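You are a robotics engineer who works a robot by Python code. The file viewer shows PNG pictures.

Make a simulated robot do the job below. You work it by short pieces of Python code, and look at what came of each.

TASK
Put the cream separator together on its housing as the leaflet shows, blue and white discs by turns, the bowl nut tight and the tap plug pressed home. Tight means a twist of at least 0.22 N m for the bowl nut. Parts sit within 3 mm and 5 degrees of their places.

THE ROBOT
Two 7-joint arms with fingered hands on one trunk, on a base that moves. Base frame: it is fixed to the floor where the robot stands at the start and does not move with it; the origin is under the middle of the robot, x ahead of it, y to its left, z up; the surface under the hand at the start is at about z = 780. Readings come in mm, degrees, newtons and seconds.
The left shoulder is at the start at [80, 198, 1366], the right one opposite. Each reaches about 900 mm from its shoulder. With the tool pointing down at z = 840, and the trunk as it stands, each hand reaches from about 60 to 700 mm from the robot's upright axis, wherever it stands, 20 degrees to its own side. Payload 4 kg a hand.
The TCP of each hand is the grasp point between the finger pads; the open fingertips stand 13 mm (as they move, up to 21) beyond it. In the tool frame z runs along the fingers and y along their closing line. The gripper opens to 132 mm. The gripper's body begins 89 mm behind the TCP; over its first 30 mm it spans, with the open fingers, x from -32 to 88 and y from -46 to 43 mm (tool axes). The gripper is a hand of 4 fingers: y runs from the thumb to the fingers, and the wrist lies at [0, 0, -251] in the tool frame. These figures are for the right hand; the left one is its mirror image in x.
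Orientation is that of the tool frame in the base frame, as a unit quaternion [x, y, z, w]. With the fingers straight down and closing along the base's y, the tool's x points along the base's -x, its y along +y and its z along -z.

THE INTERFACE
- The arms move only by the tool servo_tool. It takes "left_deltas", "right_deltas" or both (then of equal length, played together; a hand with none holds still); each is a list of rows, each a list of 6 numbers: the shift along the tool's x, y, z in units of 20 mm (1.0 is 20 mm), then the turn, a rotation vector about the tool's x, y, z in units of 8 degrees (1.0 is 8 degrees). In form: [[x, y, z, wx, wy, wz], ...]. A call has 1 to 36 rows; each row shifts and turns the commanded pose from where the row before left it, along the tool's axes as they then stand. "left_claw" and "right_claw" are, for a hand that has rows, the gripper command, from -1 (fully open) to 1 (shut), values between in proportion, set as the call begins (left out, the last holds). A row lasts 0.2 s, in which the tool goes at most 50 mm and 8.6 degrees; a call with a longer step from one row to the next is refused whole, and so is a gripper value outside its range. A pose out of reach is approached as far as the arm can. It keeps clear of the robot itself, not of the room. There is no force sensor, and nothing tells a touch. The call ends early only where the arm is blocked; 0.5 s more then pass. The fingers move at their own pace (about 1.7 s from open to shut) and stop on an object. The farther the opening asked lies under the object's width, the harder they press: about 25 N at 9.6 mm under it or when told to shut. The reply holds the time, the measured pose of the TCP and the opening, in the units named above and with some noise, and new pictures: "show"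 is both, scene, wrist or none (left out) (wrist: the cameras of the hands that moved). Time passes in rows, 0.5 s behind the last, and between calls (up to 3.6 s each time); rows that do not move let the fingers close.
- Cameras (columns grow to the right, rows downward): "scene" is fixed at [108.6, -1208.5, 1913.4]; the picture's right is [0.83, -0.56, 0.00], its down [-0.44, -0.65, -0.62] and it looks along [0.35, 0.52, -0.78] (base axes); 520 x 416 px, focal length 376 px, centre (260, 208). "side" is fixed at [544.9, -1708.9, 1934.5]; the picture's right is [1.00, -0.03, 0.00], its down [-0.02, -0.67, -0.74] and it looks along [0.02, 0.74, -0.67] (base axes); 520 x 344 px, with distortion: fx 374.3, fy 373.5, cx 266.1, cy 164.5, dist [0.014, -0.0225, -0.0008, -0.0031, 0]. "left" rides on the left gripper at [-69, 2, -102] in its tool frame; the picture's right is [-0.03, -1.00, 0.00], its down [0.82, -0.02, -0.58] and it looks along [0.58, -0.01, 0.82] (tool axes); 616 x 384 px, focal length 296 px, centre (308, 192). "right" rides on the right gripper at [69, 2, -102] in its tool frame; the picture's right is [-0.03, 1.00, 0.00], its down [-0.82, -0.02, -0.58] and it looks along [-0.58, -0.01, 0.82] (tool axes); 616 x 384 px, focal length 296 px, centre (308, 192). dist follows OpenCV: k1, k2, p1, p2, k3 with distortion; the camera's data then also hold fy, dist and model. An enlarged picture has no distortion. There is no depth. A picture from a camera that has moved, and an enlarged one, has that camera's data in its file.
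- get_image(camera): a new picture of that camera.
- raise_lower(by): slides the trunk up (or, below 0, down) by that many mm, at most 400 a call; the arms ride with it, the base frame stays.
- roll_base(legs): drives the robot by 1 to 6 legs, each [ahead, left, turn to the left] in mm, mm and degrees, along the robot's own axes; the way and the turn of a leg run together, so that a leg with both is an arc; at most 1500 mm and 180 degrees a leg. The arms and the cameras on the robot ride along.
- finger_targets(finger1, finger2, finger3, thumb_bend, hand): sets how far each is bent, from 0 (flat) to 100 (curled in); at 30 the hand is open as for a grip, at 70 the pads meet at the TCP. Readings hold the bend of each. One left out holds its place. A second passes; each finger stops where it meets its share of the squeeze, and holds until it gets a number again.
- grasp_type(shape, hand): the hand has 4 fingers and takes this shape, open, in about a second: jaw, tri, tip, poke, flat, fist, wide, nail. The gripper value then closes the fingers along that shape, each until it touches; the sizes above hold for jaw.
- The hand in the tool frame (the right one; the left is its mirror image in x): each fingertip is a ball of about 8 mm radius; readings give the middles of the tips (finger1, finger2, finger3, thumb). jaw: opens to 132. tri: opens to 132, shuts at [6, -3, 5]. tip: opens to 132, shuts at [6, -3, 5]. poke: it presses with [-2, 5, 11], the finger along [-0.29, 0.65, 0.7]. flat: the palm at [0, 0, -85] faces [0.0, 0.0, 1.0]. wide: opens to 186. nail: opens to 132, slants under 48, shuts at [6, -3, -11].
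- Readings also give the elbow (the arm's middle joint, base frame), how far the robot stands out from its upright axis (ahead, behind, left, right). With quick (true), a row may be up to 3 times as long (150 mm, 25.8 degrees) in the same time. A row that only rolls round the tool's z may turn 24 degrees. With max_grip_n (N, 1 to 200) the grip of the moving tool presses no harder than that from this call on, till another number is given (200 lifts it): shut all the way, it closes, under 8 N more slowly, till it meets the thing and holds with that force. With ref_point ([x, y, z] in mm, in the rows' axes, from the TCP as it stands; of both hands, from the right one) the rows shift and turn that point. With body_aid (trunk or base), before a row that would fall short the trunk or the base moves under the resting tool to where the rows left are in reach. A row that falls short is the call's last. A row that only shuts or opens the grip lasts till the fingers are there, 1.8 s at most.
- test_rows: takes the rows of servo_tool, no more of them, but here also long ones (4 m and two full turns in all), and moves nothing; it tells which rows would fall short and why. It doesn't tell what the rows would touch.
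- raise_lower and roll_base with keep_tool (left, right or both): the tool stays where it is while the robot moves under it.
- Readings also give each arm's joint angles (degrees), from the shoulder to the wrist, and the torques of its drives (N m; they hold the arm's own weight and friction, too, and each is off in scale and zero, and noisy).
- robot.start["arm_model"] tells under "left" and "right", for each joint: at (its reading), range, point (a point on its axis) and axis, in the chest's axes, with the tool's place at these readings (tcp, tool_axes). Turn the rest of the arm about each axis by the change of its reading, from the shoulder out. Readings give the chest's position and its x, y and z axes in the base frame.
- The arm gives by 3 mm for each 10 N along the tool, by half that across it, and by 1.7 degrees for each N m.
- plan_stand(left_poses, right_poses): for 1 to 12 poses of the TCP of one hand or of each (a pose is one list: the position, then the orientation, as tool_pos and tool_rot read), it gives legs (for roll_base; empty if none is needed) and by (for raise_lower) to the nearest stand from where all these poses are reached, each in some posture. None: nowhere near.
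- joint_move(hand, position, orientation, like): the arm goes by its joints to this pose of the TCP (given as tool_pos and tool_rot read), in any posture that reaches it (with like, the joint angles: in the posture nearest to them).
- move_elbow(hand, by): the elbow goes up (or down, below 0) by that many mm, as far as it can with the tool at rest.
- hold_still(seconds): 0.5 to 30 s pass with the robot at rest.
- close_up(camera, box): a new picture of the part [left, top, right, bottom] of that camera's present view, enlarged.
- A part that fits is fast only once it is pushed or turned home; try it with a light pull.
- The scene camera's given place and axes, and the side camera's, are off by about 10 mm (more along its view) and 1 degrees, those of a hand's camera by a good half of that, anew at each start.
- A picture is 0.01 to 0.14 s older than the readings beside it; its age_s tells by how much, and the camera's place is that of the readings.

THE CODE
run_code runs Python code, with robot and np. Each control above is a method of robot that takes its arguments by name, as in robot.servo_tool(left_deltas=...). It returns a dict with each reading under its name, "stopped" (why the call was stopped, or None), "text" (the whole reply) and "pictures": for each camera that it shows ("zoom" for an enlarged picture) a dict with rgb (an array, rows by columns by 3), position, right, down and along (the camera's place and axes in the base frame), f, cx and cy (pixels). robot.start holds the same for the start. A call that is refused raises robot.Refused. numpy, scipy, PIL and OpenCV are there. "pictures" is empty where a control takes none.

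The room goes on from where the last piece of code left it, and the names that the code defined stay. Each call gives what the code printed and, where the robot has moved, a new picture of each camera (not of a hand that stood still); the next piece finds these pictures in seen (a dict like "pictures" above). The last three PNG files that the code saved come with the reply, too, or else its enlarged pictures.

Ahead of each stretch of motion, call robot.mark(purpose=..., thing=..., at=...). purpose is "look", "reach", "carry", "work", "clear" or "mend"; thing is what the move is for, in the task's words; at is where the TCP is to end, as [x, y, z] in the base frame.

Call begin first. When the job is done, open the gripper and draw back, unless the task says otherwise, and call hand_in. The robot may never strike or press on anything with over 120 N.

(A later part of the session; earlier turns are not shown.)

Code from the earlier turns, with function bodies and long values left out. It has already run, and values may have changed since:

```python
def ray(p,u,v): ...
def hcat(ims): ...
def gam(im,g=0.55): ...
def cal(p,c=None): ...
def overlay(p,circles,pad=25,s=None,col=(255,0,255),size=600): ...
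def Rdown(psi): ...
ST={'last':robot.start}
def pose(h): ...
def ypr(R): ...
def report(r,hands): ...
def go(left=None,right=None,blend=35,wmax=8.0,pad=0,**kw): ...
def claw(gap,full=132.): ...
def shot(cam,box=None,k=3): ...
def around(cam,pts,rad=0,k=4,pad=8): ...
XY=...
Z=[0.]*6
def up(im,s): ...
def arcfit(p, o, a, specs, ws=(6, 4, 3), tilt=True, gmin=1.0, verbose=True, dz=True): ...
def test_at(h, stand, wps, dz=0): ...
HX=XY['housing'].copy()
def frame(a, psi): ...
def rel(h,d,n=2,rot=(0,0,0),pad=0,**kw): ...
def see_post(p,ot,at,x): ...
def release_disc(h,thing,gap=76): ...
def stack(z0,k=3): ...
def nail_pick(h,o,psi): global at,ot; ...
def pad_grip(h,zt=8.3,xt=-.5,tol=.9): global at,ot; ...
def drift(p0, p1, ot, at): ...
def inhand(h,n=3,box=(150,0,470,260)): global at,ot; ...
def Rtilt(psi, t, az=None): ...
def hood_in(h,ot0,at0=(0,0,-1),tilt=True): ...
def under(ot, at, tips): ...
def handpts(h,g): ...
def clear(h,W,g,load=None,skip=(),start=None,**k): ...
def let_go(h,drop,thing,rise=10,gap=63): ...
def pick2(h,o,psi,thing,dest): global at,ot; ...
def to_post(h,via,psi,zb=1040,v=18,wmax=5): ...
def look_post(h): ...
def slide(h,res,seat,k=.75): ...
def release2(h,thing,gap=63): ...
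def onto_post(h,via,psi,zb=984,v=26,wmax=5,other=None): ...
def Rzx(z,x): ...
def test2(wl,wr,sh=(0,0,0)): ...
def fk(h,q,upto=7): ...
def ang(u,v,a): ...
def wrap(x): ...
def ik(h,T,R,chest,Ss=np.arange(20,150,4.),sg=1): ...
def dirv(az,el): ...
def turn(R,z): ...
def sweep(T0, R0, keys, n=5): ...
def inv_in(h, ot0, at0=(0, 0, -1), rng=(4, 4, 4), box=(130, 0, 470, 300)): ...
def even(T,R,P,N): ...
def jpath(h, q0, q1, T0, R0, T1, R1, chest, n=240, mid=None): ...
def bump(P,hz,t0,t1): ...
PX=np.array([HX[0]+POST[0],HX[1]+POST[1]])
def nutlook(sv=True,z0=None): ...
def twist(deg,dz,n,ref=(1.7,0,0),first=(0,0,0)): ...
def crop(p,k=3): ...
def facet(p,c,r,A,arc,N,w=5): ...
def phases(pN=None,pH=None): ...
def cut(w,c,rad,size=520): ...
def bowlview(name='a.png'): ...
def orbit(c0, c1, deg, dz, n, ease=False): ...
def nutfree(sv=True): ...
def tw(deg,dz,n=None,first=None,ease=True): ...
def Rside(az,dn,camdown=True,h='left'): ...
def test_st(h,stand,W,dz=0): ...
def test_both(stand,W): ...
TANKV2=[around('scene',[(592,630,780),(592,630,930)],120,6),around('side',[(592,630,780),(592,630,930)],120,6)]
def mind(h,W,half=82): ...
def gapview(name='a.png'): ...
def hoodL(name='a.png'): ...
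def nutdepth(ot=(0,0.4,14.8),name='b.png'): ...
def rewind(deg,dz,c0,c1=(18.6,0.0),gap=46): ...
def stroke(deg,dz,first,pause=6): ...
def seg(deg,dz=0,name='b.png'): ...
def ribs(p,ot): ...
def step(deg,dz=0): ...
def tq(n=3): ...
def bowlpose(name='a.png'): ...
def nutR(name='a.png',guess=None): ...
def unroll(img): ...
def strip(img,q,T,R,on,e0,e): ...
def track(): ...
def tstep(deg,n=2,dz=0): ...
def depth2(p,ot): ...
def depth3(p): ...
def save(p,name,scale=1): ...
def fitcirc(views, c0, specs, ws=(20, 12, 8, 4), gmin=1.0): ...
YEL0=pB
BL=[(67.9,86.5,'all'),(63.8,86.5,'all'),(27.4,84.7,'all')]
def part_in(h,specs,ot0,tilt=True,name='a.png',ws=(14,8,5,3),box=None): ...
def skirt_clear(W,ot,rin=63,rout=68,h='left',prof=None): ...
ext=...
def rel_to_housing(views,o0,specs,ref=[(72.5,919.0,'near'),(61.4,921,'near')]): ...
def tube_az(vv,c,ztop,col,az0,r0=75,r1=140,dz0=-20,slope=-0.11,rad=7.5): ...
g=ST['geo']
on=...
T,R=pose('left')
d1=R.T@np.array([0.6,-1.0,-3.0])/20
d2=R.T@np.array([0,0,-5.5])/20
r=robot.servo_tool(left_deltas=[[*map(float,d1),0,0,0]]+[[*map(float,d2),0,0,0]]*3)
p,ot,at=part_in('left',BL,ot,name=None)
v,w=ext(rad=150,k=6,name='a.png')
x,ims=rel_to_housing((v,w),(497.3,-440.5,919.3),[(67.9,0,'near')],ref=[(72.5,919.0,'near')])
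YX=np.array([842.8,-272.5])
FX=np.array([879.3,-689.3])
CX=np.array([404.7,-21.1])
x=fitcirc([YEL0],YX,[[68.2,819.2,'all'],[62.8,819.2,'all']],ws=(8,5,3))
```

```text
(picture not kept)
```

```python
import inspect
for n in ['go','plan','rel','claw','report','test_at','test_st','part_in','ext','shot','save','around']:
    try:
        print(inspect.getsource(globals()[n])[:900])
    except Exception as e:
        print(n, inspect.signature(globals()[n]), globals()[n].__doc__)
print(BL)
p=robot.get_image(camera='side'); 
from PIL import Image
Image.fromarray(p['pictures']['side']['rgb']).resize((1040,688),Image.LANCZOS).save('/tmp/s.png')
```

```text
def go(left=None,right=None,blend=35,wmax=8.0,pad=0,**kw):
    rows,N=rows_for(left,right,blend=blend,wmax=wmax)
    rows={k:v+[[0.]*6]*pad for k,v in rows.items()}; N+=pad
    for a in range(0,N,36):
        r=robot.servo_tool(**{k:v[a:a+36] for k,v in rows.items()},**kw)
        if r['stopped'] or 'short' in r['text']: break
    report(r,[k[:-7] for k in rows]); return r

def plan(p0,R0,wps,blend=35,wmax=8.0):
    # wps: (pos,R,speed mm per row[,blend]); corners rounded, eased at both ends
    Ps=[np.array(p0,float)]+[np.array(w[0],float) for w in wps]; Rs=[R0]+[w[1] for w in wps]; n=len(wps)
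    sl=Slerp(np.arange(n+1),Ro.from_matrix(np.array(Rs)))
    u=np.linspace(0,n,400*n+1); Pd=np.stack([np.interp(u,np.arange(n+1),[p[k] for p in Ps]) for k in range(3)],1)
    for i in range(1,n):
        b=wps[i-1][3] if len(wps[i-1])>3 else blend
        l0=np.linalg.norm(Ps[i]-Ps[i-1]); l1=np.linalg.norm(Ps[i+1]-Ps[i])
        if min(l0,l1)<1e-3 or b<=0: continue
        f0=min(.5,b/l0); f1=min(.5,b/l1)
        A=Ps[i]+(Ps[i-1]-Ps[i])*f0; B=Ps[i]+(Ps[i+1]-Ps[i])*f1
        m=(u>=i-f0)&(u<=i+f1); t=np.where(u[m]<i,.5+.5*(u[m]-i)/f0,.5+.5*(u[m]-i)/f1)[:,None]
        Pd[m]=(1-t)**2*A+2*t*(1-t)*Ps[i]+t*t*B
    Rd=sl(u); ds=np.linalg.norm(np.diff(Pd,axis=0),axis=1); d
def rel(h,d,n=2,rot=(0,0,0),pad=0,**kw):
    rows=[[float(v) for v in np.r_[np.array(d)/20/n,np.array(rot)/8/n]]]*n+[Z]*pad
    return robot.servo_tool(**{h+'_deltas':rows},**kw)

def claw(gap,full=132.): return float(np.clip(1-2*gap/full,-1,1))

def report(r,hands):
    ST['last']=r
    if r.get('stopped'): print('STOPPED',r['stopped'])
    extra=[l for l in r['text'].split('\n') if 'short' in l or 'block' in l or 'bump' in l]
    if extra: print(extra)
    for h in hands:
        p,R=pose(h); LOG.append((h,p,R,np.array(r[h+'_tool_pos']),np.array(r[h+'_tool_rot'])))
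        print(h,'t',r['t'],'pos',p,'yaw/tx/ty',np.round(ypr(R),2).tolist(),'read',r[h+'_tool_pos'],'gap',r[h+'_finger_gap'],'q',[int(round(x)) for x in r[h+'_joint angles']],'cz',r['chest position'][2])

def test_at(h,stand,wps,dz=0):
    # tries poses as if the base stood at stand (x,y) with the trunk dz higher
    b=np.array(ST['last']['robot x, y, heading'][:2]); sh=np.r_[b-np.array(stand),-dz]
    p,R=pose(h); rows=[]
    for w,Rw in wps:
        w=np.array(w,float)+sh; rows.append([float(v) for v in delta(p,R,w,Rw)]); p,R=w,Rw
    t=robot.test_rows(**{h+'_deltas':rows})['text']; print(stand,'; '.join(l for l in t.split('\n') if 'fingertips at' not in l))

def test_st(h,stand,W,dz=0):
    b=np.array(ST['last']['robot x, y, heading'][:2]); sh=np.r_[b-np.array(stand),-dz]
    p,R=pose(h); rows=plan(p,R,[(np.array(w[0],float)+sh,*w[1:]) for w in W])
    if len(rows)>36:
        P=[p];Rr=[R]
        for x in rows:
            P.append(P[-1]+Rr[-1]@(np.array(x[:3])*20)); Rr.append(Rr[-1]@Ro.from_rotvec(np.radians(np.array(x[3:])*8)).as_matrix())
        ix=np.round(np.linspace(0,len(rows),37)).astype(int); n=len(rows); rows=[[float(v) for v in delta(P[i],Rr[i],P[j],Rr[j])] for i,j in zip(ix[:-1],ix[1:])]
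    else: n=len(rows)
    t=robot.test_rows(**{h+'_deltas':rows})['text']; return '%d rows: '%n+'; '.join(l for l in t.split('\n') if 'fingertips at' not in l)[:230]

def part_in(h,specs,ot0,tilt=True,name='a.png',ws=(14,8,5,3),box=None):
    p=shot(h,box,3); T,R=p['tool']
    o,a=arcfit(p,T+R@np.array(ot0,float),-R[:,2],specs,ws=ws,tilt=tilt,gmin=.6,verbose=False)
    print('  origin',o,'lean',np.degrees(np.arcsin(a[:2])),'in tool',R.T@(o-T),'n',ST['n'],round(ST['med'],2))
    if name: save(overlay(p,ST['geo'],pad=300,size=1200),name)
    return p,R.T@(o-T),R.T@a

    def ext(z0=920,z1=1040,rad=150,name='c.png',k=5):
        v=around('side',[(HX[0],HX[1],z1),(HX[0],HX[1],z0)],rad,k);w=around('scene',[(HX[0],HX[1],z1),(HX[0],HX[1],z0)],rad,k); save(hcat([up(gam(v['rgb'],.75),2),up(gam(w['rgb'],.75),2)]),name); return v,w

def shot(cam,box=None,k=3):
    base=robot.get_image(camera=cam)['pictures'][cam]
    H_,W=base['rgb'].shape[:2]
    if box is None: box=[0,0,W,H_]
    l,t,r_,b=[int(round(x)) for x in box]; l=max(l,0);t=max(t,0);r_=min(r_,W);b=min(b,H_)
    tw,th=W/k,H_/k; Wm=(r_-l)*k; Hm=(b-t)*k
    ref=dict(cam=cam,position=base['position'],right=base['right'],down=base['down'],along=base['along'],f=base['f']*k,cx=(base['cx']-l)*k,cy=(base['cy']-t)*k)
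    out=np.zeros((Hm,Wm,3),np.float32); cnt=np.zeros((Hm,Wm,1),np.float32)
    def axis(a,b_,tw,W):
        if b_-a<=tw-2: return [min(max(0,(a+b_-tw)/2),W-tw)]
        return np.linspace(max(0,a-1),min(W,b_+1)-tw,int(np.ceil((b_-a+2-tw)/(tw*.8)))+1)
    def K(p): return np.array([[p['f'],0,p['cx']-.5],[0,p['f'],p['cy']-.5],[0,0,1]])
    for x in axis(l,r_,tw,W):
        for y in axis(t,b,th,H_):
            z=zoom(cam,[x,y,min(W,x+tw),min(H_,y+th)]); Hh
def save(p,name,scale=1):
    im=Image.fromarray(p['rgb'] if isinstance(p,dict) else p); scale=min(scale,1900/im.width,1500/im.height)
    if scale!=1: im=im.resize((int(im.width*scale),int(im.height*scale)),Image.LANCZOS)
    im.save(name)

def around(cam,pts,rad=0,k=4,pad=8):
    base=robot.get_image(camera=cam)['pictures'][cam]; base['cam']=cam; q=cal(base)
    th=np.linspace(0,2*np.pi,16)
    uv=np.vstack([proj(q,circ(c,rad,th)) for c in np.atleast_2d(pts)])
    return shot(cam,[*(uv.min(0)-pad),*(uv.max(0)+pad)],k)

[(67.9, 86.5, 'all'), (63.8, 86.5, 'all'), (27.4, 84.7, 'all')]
at 738 s; pictures: s.png
```

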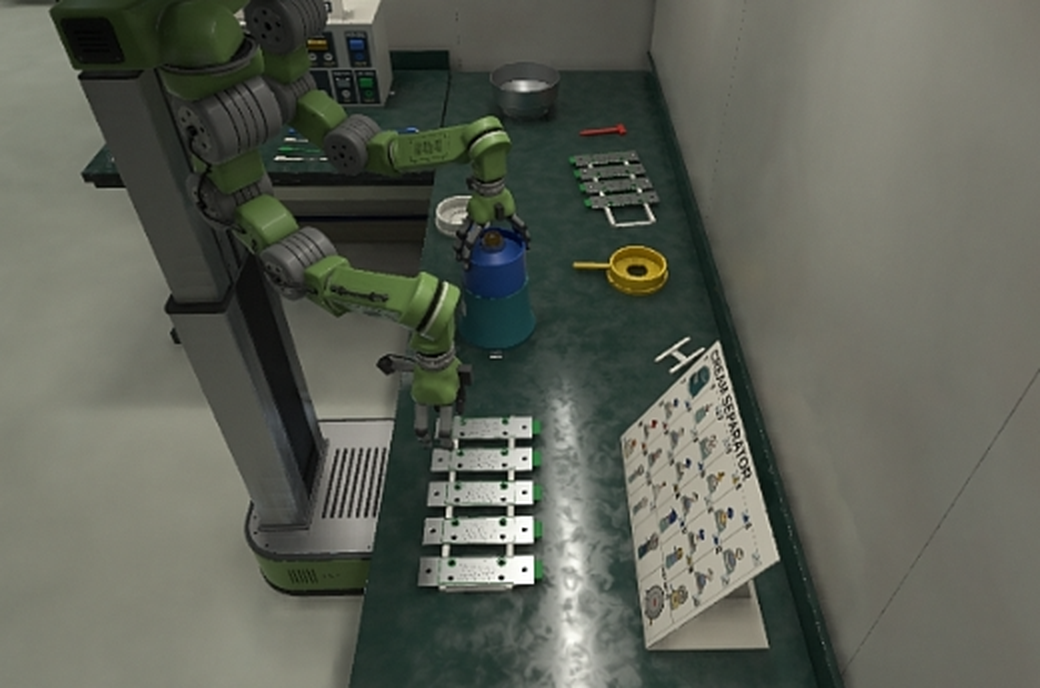

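```python
T,R=pose('left'); print(T,ypr(R))
robot.mark(purpose='clear',thing='blue spout',at=[float(T[0]),float(T[1]),1085.])
r=robot.servo_tool(left_deltas=[Z]*3,left_claw=claw(162,186)); report(r,['left'])
r=go(left=[(np.r_[T[:2],1085.],R,18)])
v,w=ext(920,1040,150,'c.png')
p=shot('left',None,2); save(p,'a.png')
```

```text
[ 496.82 -441.    994.76] (np.float64(117.65307408418002), np.float64(0.12451853493842885), np.float64(0.10792553849167869))
left t 740.4 pos [ 496.75 -440.57  993.25] yaw/tx/ty [117.76, 0.08, 0.09] read [496.6, -440.2, 993.6] gap 161.4 q [-23, -18, 66, 61, 126, 140, -2] cz 1427.3
left t 742.2 pos [ 497.75 -440.38 1087.24] yaw/tx/ty [117.76, 0.08, -0.09] read [496.8, -441.2, 1085.2] gap 161.2 q [-23, -22, 87, 51, 113, 155, -15] cz 1431.8
at 742 s; pictures: scene, left, side, c.png, a.png
```

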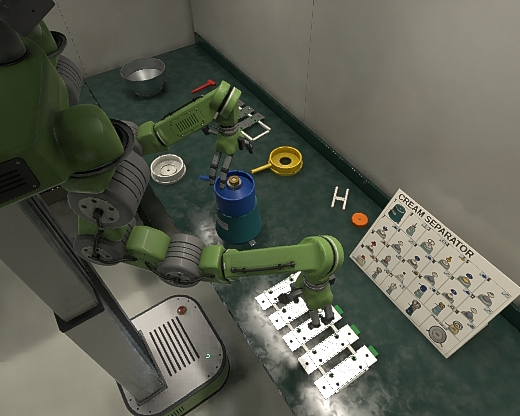

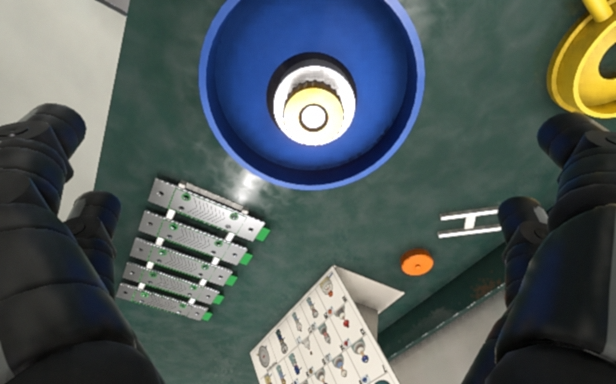

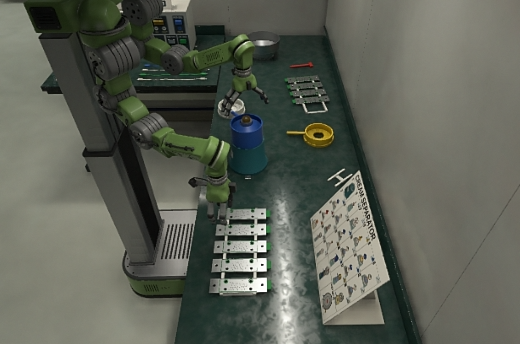

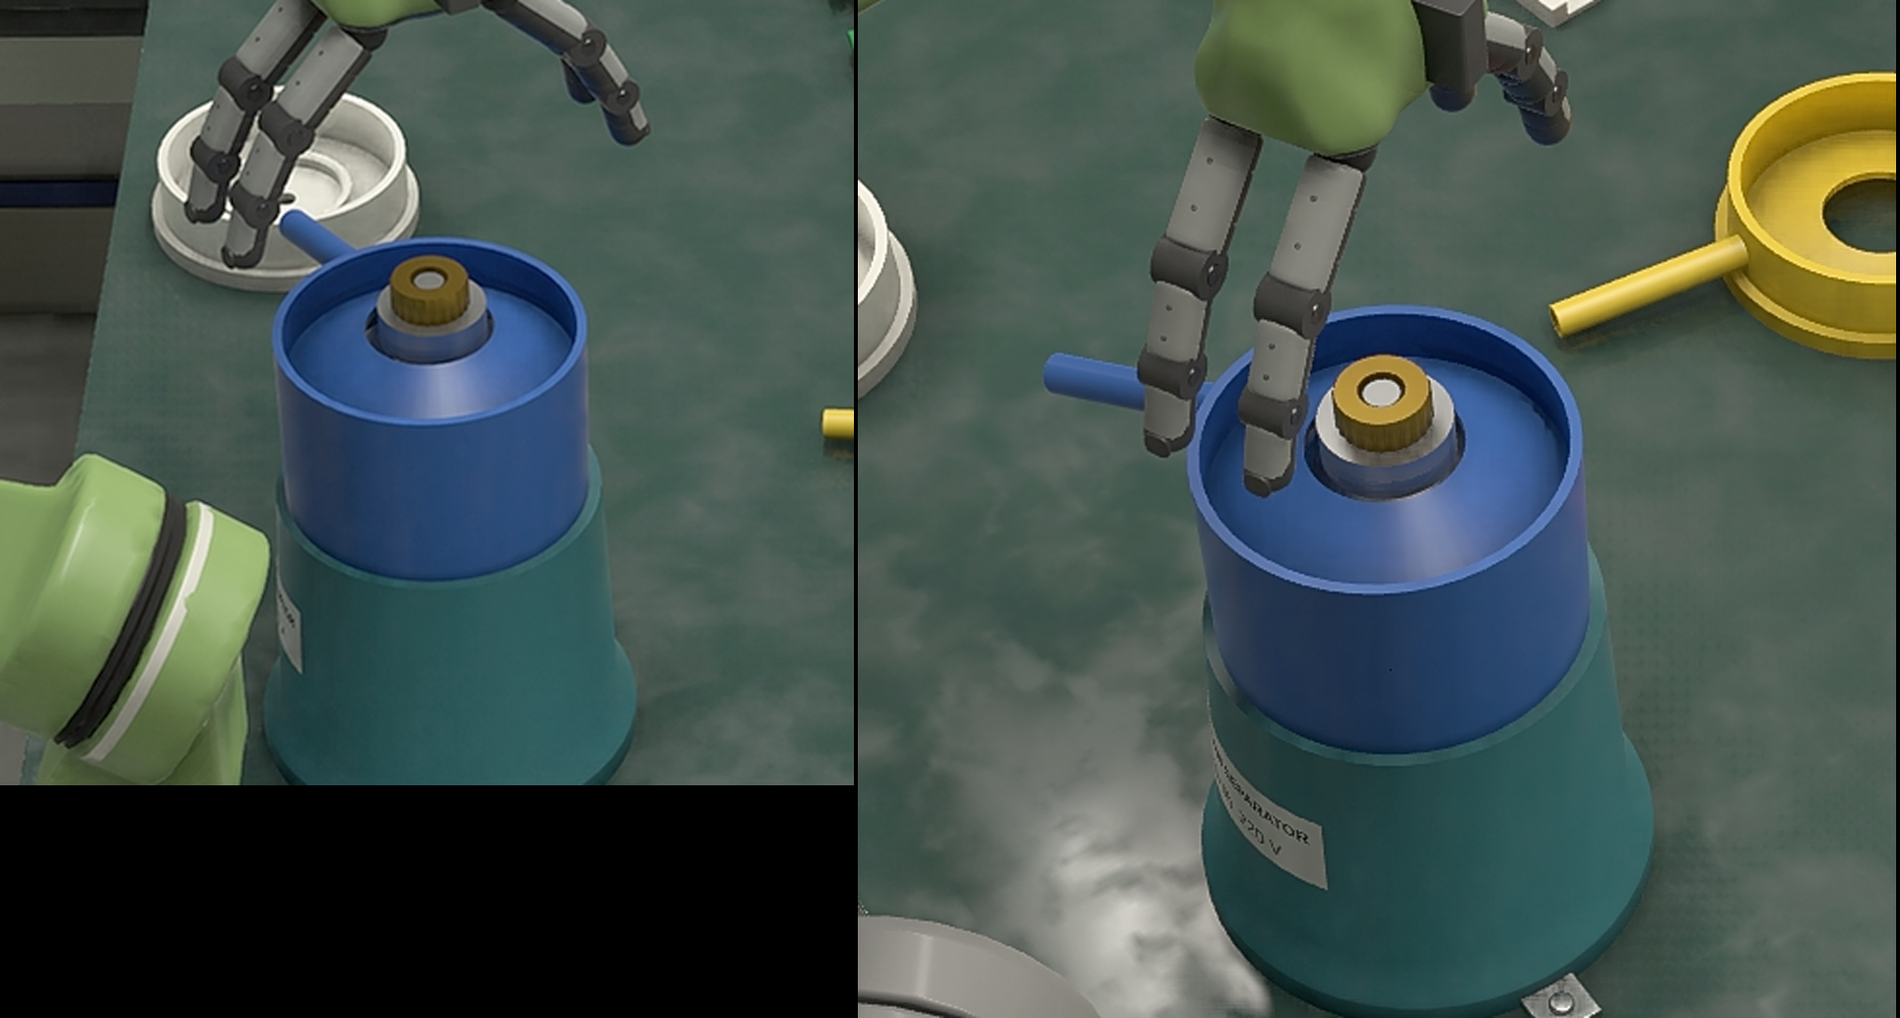

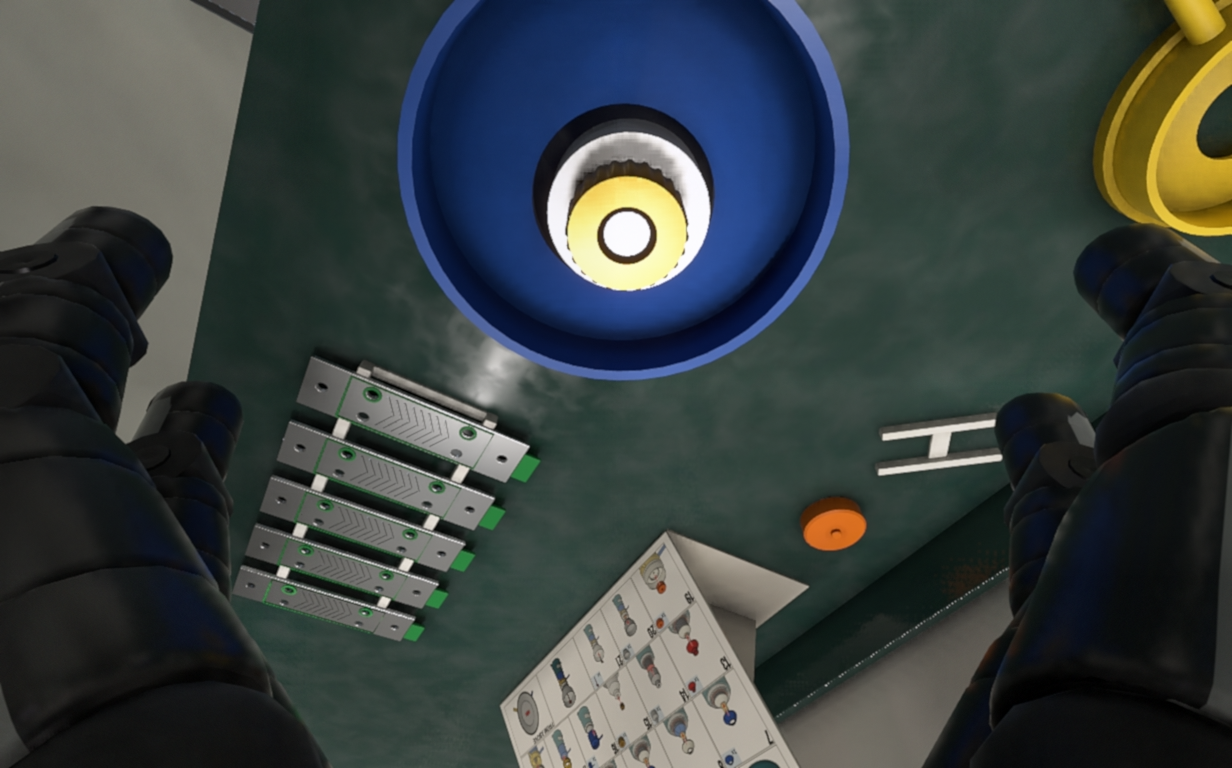

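```python
L=shot('scene',[345,185,520,360],6); save(gam(L['rgb'],.9),'a.png',1.6)
tv=around('side',[(592,630,779),(592,630,940)],125,6); tw=around('scene',[(592,630,779),(592,630,940)],125,6)
save(hcat([up(gam(tv['rgb'],.7),2),up(gam(tw['rgb'],.7),2)]),'b.png')
pv=around('side',[(761,438,790),(895,458,790)],40,6); pw=around('scene',[(761,438,790),(895,458,790)],40,6)
save(hcat([up(gam(pv['rgb'],.7),3),up(gam(pw['rgb'],.7),3)]),'c.png')
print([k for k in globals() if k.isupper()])
```

```text
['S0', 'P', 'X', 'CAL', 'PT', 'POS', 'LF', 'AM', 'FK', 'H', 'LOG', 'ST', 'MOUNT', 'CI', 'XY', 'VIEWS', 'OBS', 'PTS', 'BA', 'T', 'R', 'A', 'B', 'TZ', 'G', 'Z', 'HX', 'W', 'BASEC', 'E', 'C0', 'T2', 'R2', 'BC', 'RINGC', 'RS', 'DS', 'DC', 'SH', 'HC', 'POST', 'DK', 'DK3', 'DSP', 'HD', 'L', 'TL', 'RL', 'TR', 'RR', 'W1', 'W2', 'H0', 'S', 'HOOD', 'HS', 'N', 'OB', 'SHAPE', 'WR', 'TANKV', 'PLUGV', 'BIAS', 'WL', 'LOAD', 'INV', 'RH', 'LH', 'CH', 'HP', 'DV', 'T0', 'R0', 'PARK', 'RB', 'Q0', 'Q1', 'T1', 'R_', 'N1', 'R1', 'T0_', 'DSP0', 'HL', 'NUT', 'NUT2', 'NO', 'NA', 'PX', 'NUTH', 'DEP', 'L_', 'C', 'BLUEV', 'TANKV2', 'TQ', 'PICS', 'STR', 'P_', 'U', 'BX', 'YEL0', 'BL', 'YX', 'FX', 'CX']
at 742 s; pictures: a.png, b.png, c.png
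```

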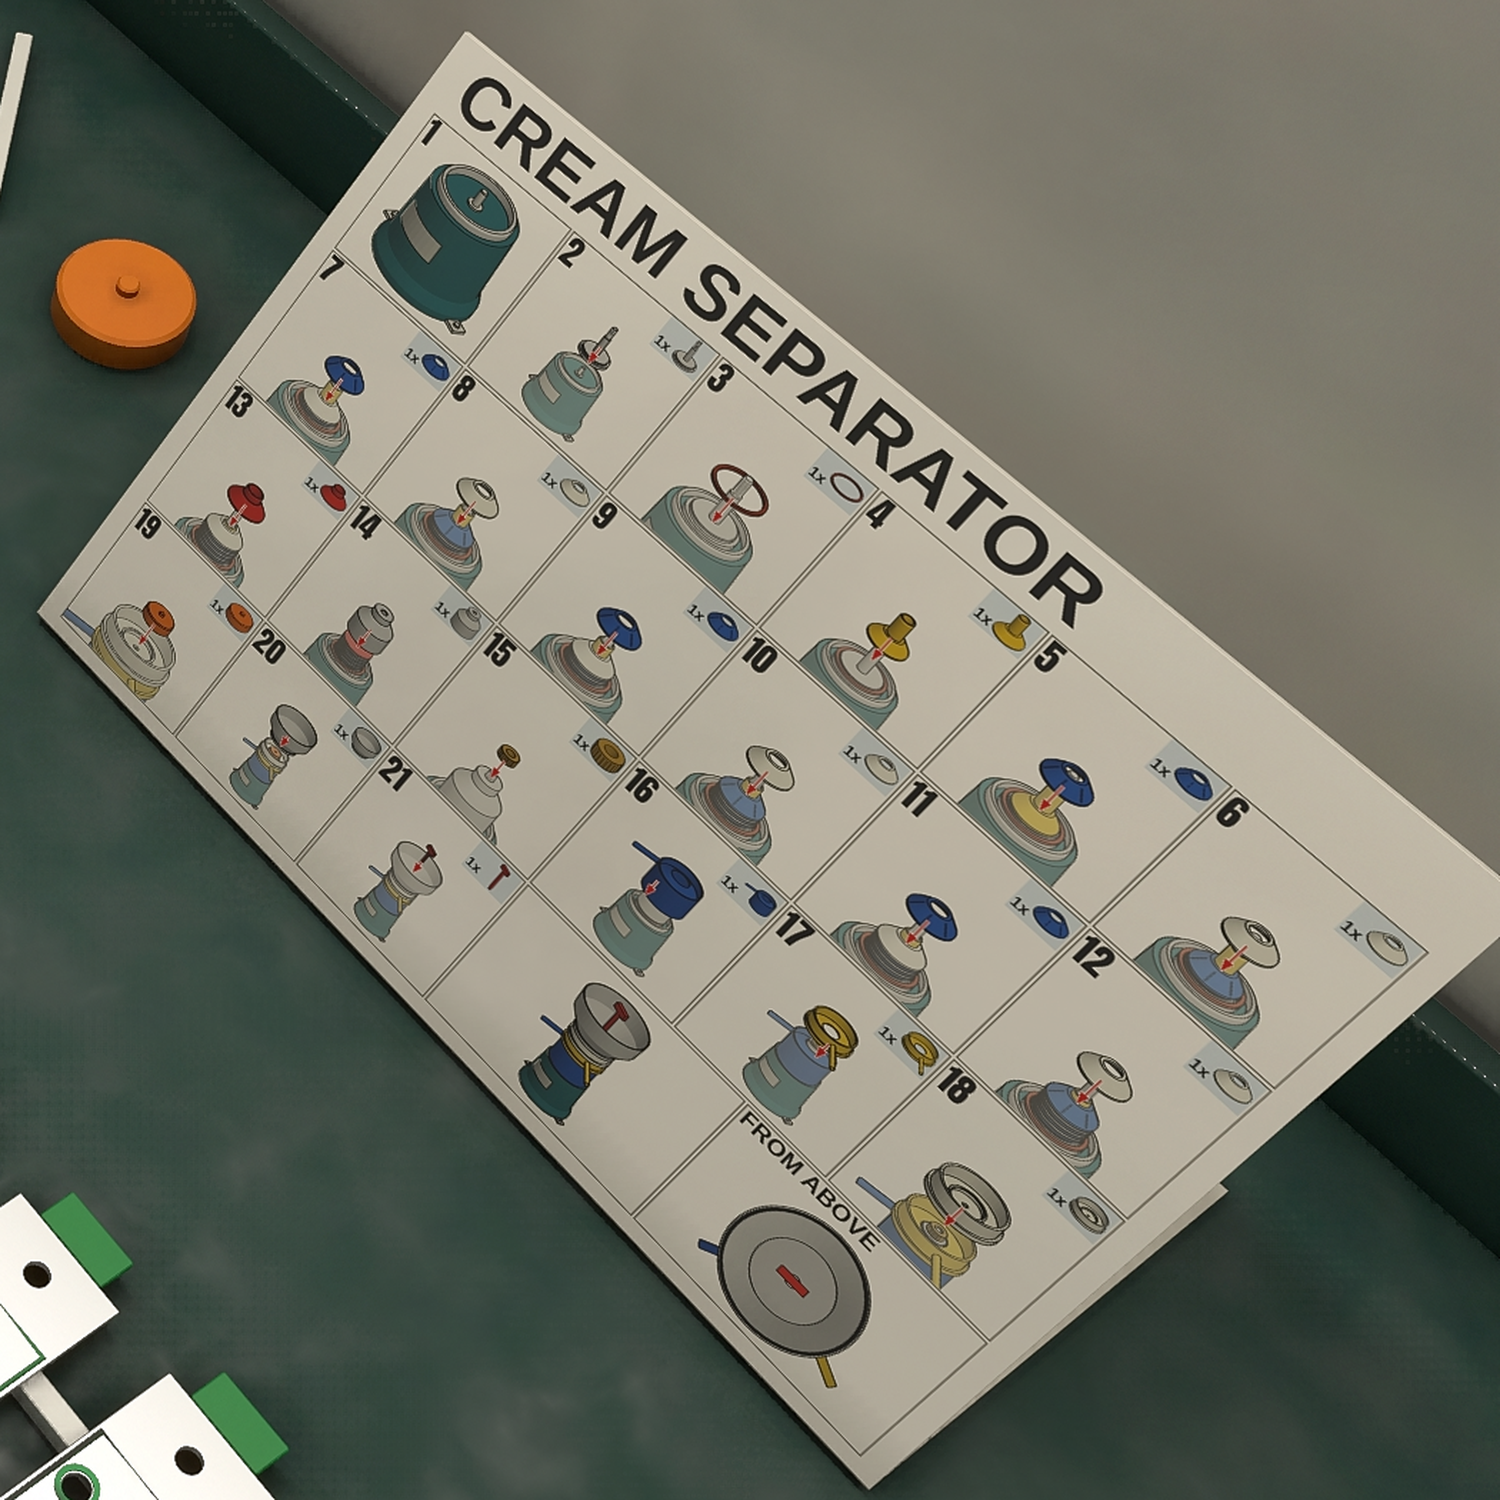

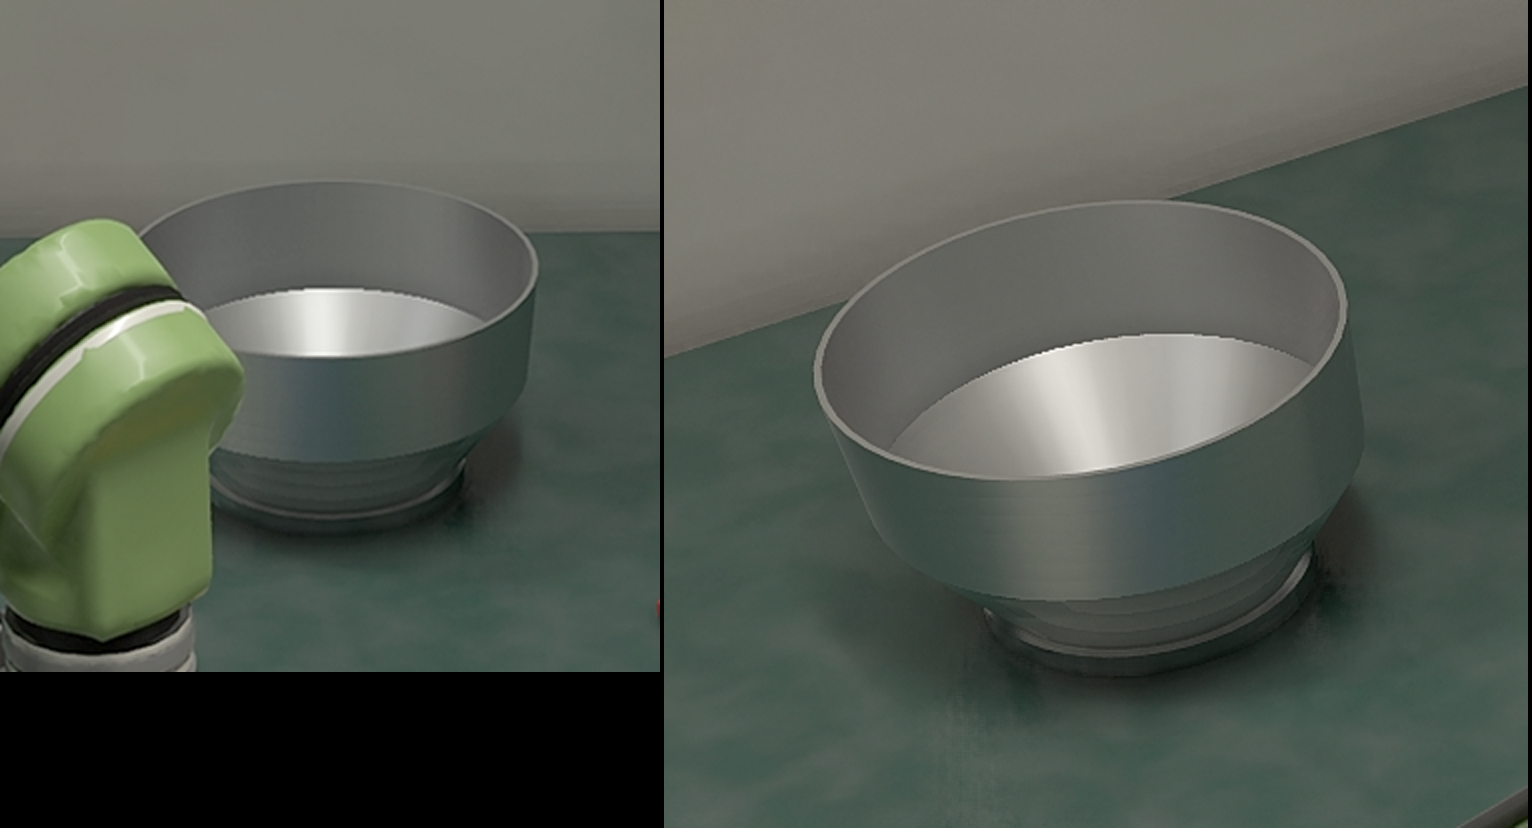

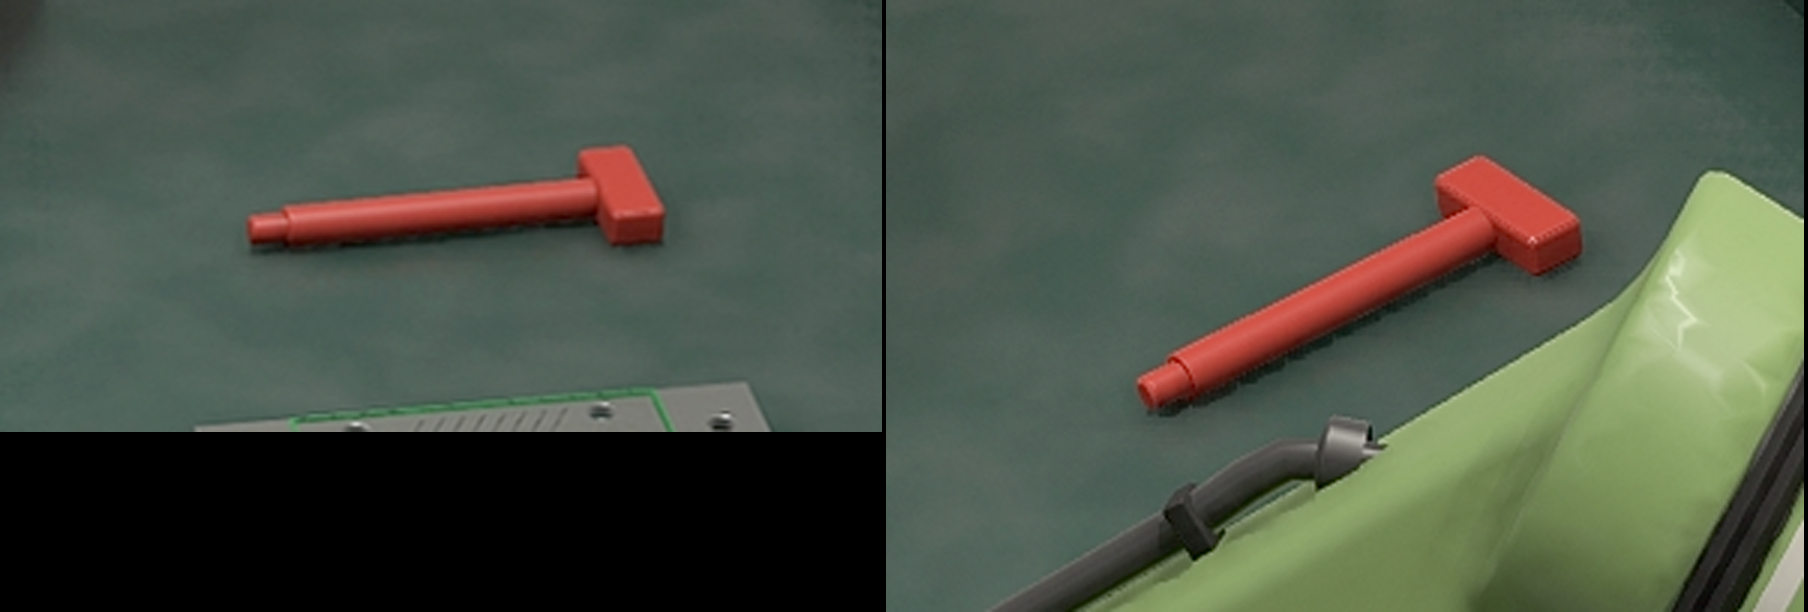

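```python
save(hcat([up(gam(TANKV2[0]['rgb'],.7),2),up(gam(TANKV2[1]['rgb'],.7),2)]) if isinstance(TANKV2,(list,tuple)) else TANKV2,'b.png')
```

```text
at 742 s; pictures: b.png
```

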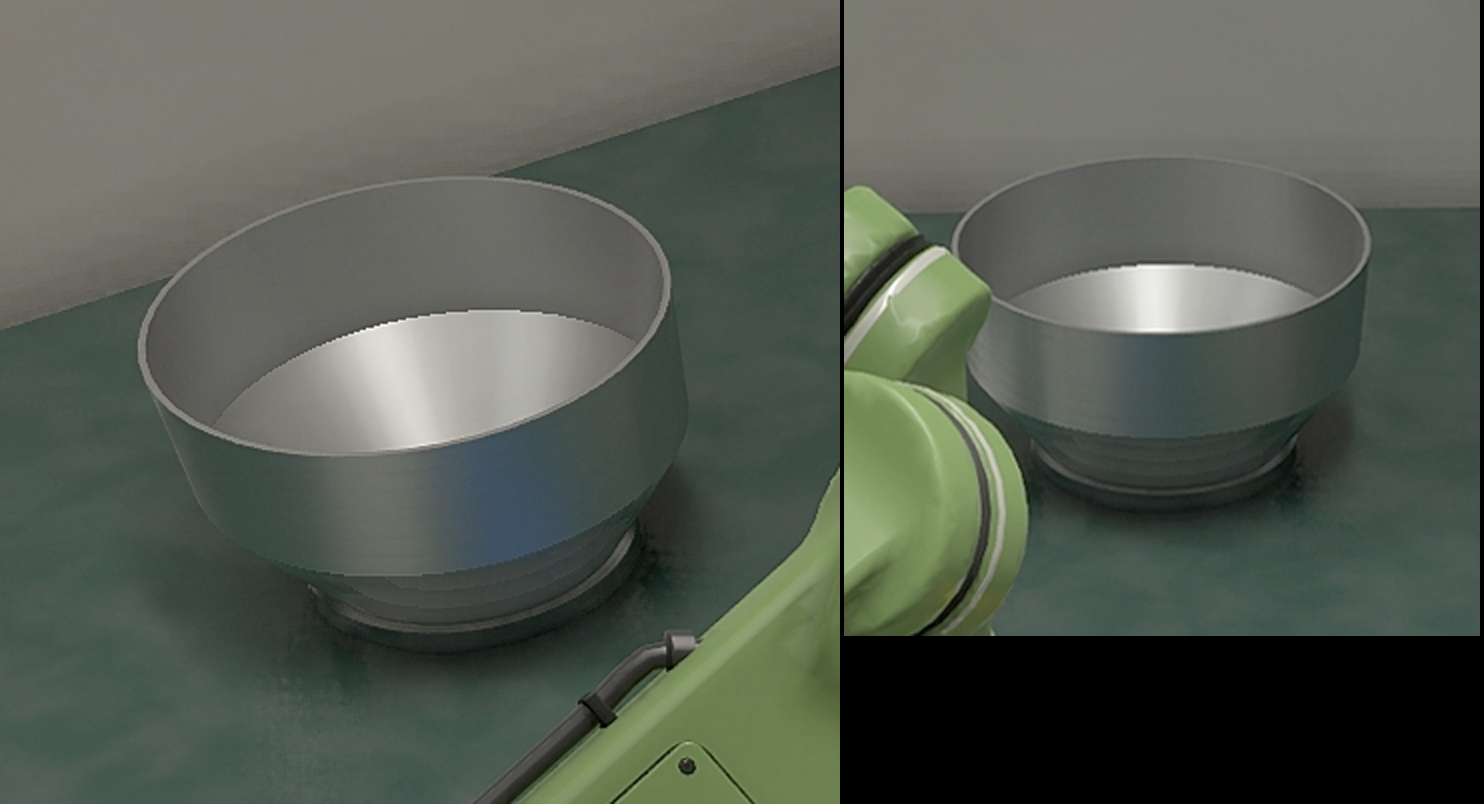

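```python
views=[tw,TANKV2[1]]
q1,q2=cal(tw),cal(TANKV2[1])
# rough rim from the extreme points
def tri(ps,uvs):
    A_=np.zeros((3,3)); b_=np.zeros(3)
    for p_,(u,v) in zip(ps,uvs):
        d=ray(p_,u,v); d=d/np.linalg.norm(d); M=np.eye(3)-np.outer(d,d); A_+=M; b_+=M@p_['position']
    return np.linalg.solve(A_,b_)
c=tri([q1,q2],[((1081-664)/2,340/2),((1161-844)/2,245/2)]); print(c)
x=fitcirc(views,c,[[112,c[2],'all']],ws=(12,8,4))
x=fitcirc(views,x[:2],[[x[2]+1,x[3],'far'],[x[2]-2,x[3]-62,'far'],[x[2]+1,x[3]-64,'near'],[73.6,790,'near']],ws=(8,5,3))
save(hcat([overlay(tw,ST['geo'],size=900),overlay(TANKV2[1],ST['geo'],size=900)]),'b.png')
# plug
q1,q2=cal(pv),cal(pw)
for nm,a_,b_ in [('tip',(250,229),(1146,391)),('step',(290,226),(1183,375)),('head near-left top',(610,214),(1532,242)),('head near-right top',(662,209),(1579,217)),('head far-left top',(581,152),(1437,181)),('head far-right top',(629,148),(1480,157))]:
    print(nm,tri([q1,q2],[(a_[0]/3,a_[1]/3),((b_[0]-886)/3,b_[1]/3)]))
```

```text
[590.38 625.66 895.88]
  xy [591.9 622.4] r,z [[111.6, 898.7]] med 0.65 179
  xy [590.5 622.4] r,z [[113.8, 897.2], [103.8, 839.9], [108.2, 839.4], [73.9, 789.0]] med 0.22 623
tip [758.84 444.08 787.45]
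step [773.28 448.95 785.2 ]
head near-left top [884.08 432.91 795.86]
head near-right top [903.15 438.24 794.49]
head far-left top [879.94 484.39 792.53]
head far-right top [898.1  490.64 790.65]
at 742 s; pictures: b.png
```

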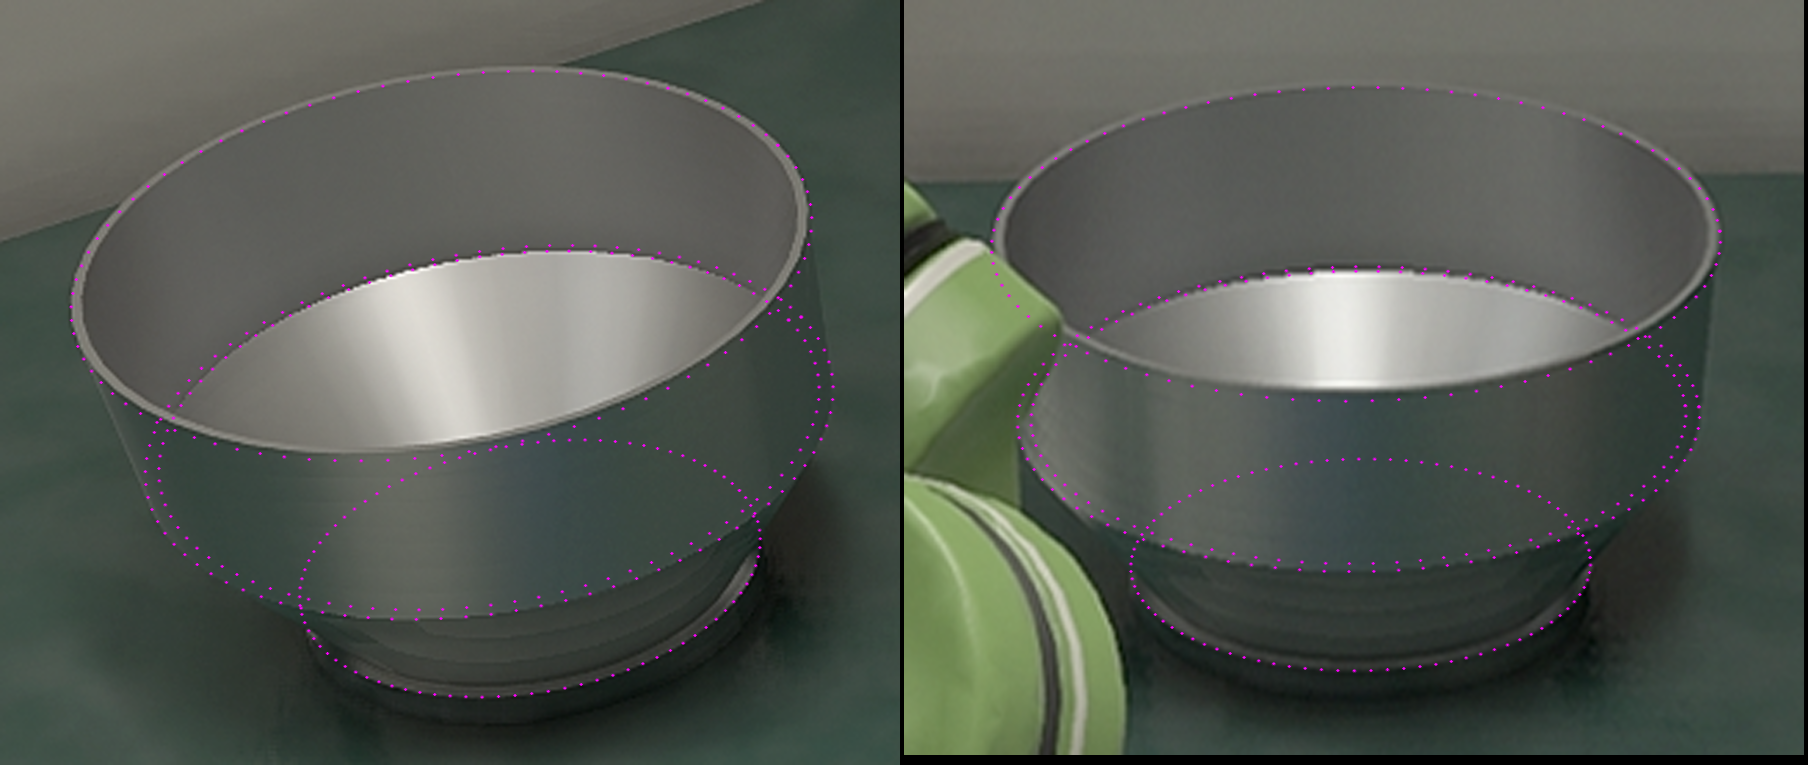

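```python
TX=np.array([590.5,622.4])
print(ST['last']['text'][:2500])
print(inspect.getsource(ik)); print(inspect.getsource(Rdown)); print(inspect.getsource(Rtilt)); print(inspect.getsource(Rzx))
def chest_at(st,cz): return np.array([st[0],st[1],cz])
print(ST['last']['chest position'])
save(seen['scene'],'a.png',2)
```

```text
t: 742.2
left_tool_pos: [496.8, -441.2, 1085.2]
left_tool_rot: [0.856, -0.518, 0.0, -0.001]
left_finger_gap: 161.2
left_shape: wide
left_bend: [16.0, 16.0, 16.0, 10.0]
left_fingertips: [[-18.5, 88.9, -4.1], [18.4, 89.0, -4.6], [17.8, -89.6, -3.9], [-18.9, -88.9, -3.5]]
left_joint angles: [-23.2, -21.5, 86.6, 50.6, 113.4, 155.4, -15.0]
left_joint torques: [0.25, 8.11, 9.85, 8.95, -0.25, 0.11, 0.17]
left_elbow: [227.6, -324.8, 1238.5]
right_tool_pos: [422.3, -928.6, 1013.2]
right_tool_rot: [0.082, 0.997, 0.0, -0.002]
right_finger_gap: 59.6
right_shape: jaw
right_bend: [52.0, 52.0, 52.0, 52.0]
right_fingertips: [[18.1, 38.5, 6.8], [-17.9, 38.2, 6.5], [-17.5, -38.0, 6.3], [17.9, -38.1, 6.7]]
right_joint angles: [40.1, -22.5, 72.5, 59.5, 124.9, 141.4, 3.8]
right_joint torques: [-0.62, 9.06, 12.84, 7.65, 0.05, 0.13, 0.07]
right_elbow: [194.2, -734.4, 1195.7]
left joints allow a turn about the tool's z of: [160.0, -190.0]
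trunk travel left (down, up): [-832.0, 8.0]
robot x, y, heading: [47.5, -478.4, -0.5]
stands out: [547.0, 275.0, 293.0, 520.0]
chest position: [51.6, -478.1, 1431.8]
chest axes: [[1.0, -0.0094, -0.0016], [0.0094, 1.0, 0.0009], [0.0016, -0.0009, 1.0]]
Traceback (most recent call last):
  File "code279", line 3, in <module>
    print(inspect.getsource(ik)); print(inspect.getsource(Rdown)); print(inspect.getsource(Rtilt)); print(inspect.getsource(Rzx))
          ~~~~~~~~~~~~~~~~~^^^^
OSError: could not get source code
at 742 s; pictures: none, as the robot has not moved
```

```python
robot.mark(purpose='reach',thing='yellow spout',at=[843.,-272.,806.])
r=robot.roll_base(legs=[[192,100,0.5]]); report(r,['left','right']); print(r['robot x, y, heading'],r['stands out'])
r=robot.raise_lower(by=-110); report(r,['left','right'])
save(shot('left',None,2),'a.png'); save(shot('right',None,2),'b.png')
```

```text
left t 744.5 pos [ 686.24 -338.34 1086.73] yaw/tx/ty [118.21, 0.15, -0.05] read [685.6, -337.8, 1085.9] gap 161.2 q [-23, -22, 87, 50, 113, 156, -15] cz 1432.0
right t 744.5 pos [ 614.62 -827.15 1013.32] yaw/tx/ty [-9.0, -0.23, 0.01] read [616.0, -828.0, 1013.8] gap 59.6 q [40, -23, 73, 60, 125, 142, 3] cz 1432.0
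[237.5, -378.9, 0.0] [548.0, 275.0, 294.0, 520.0]
left t 746.4 pos [ 684.98 -339.41  977.48] yaw/tx/ty [118.22, 0.11, 0.08] read [684.3, -338.8, 976.4] gap 161.2 q [-23, -21, 85, 52, 113, 156, -16] cz 1324.4
right t 746.4 pos [ 614.17 -826.7   903.74] yaw/tx/ty [-9.06, -0.14, -0.03] read [614.3, -826.8, 904.8] gap 59.6 q [40, -22, 72, 60, 125, 142, 4] cz 1324.4
at 746 s; pictures: scene, right, left, side, a.png, b.png
```

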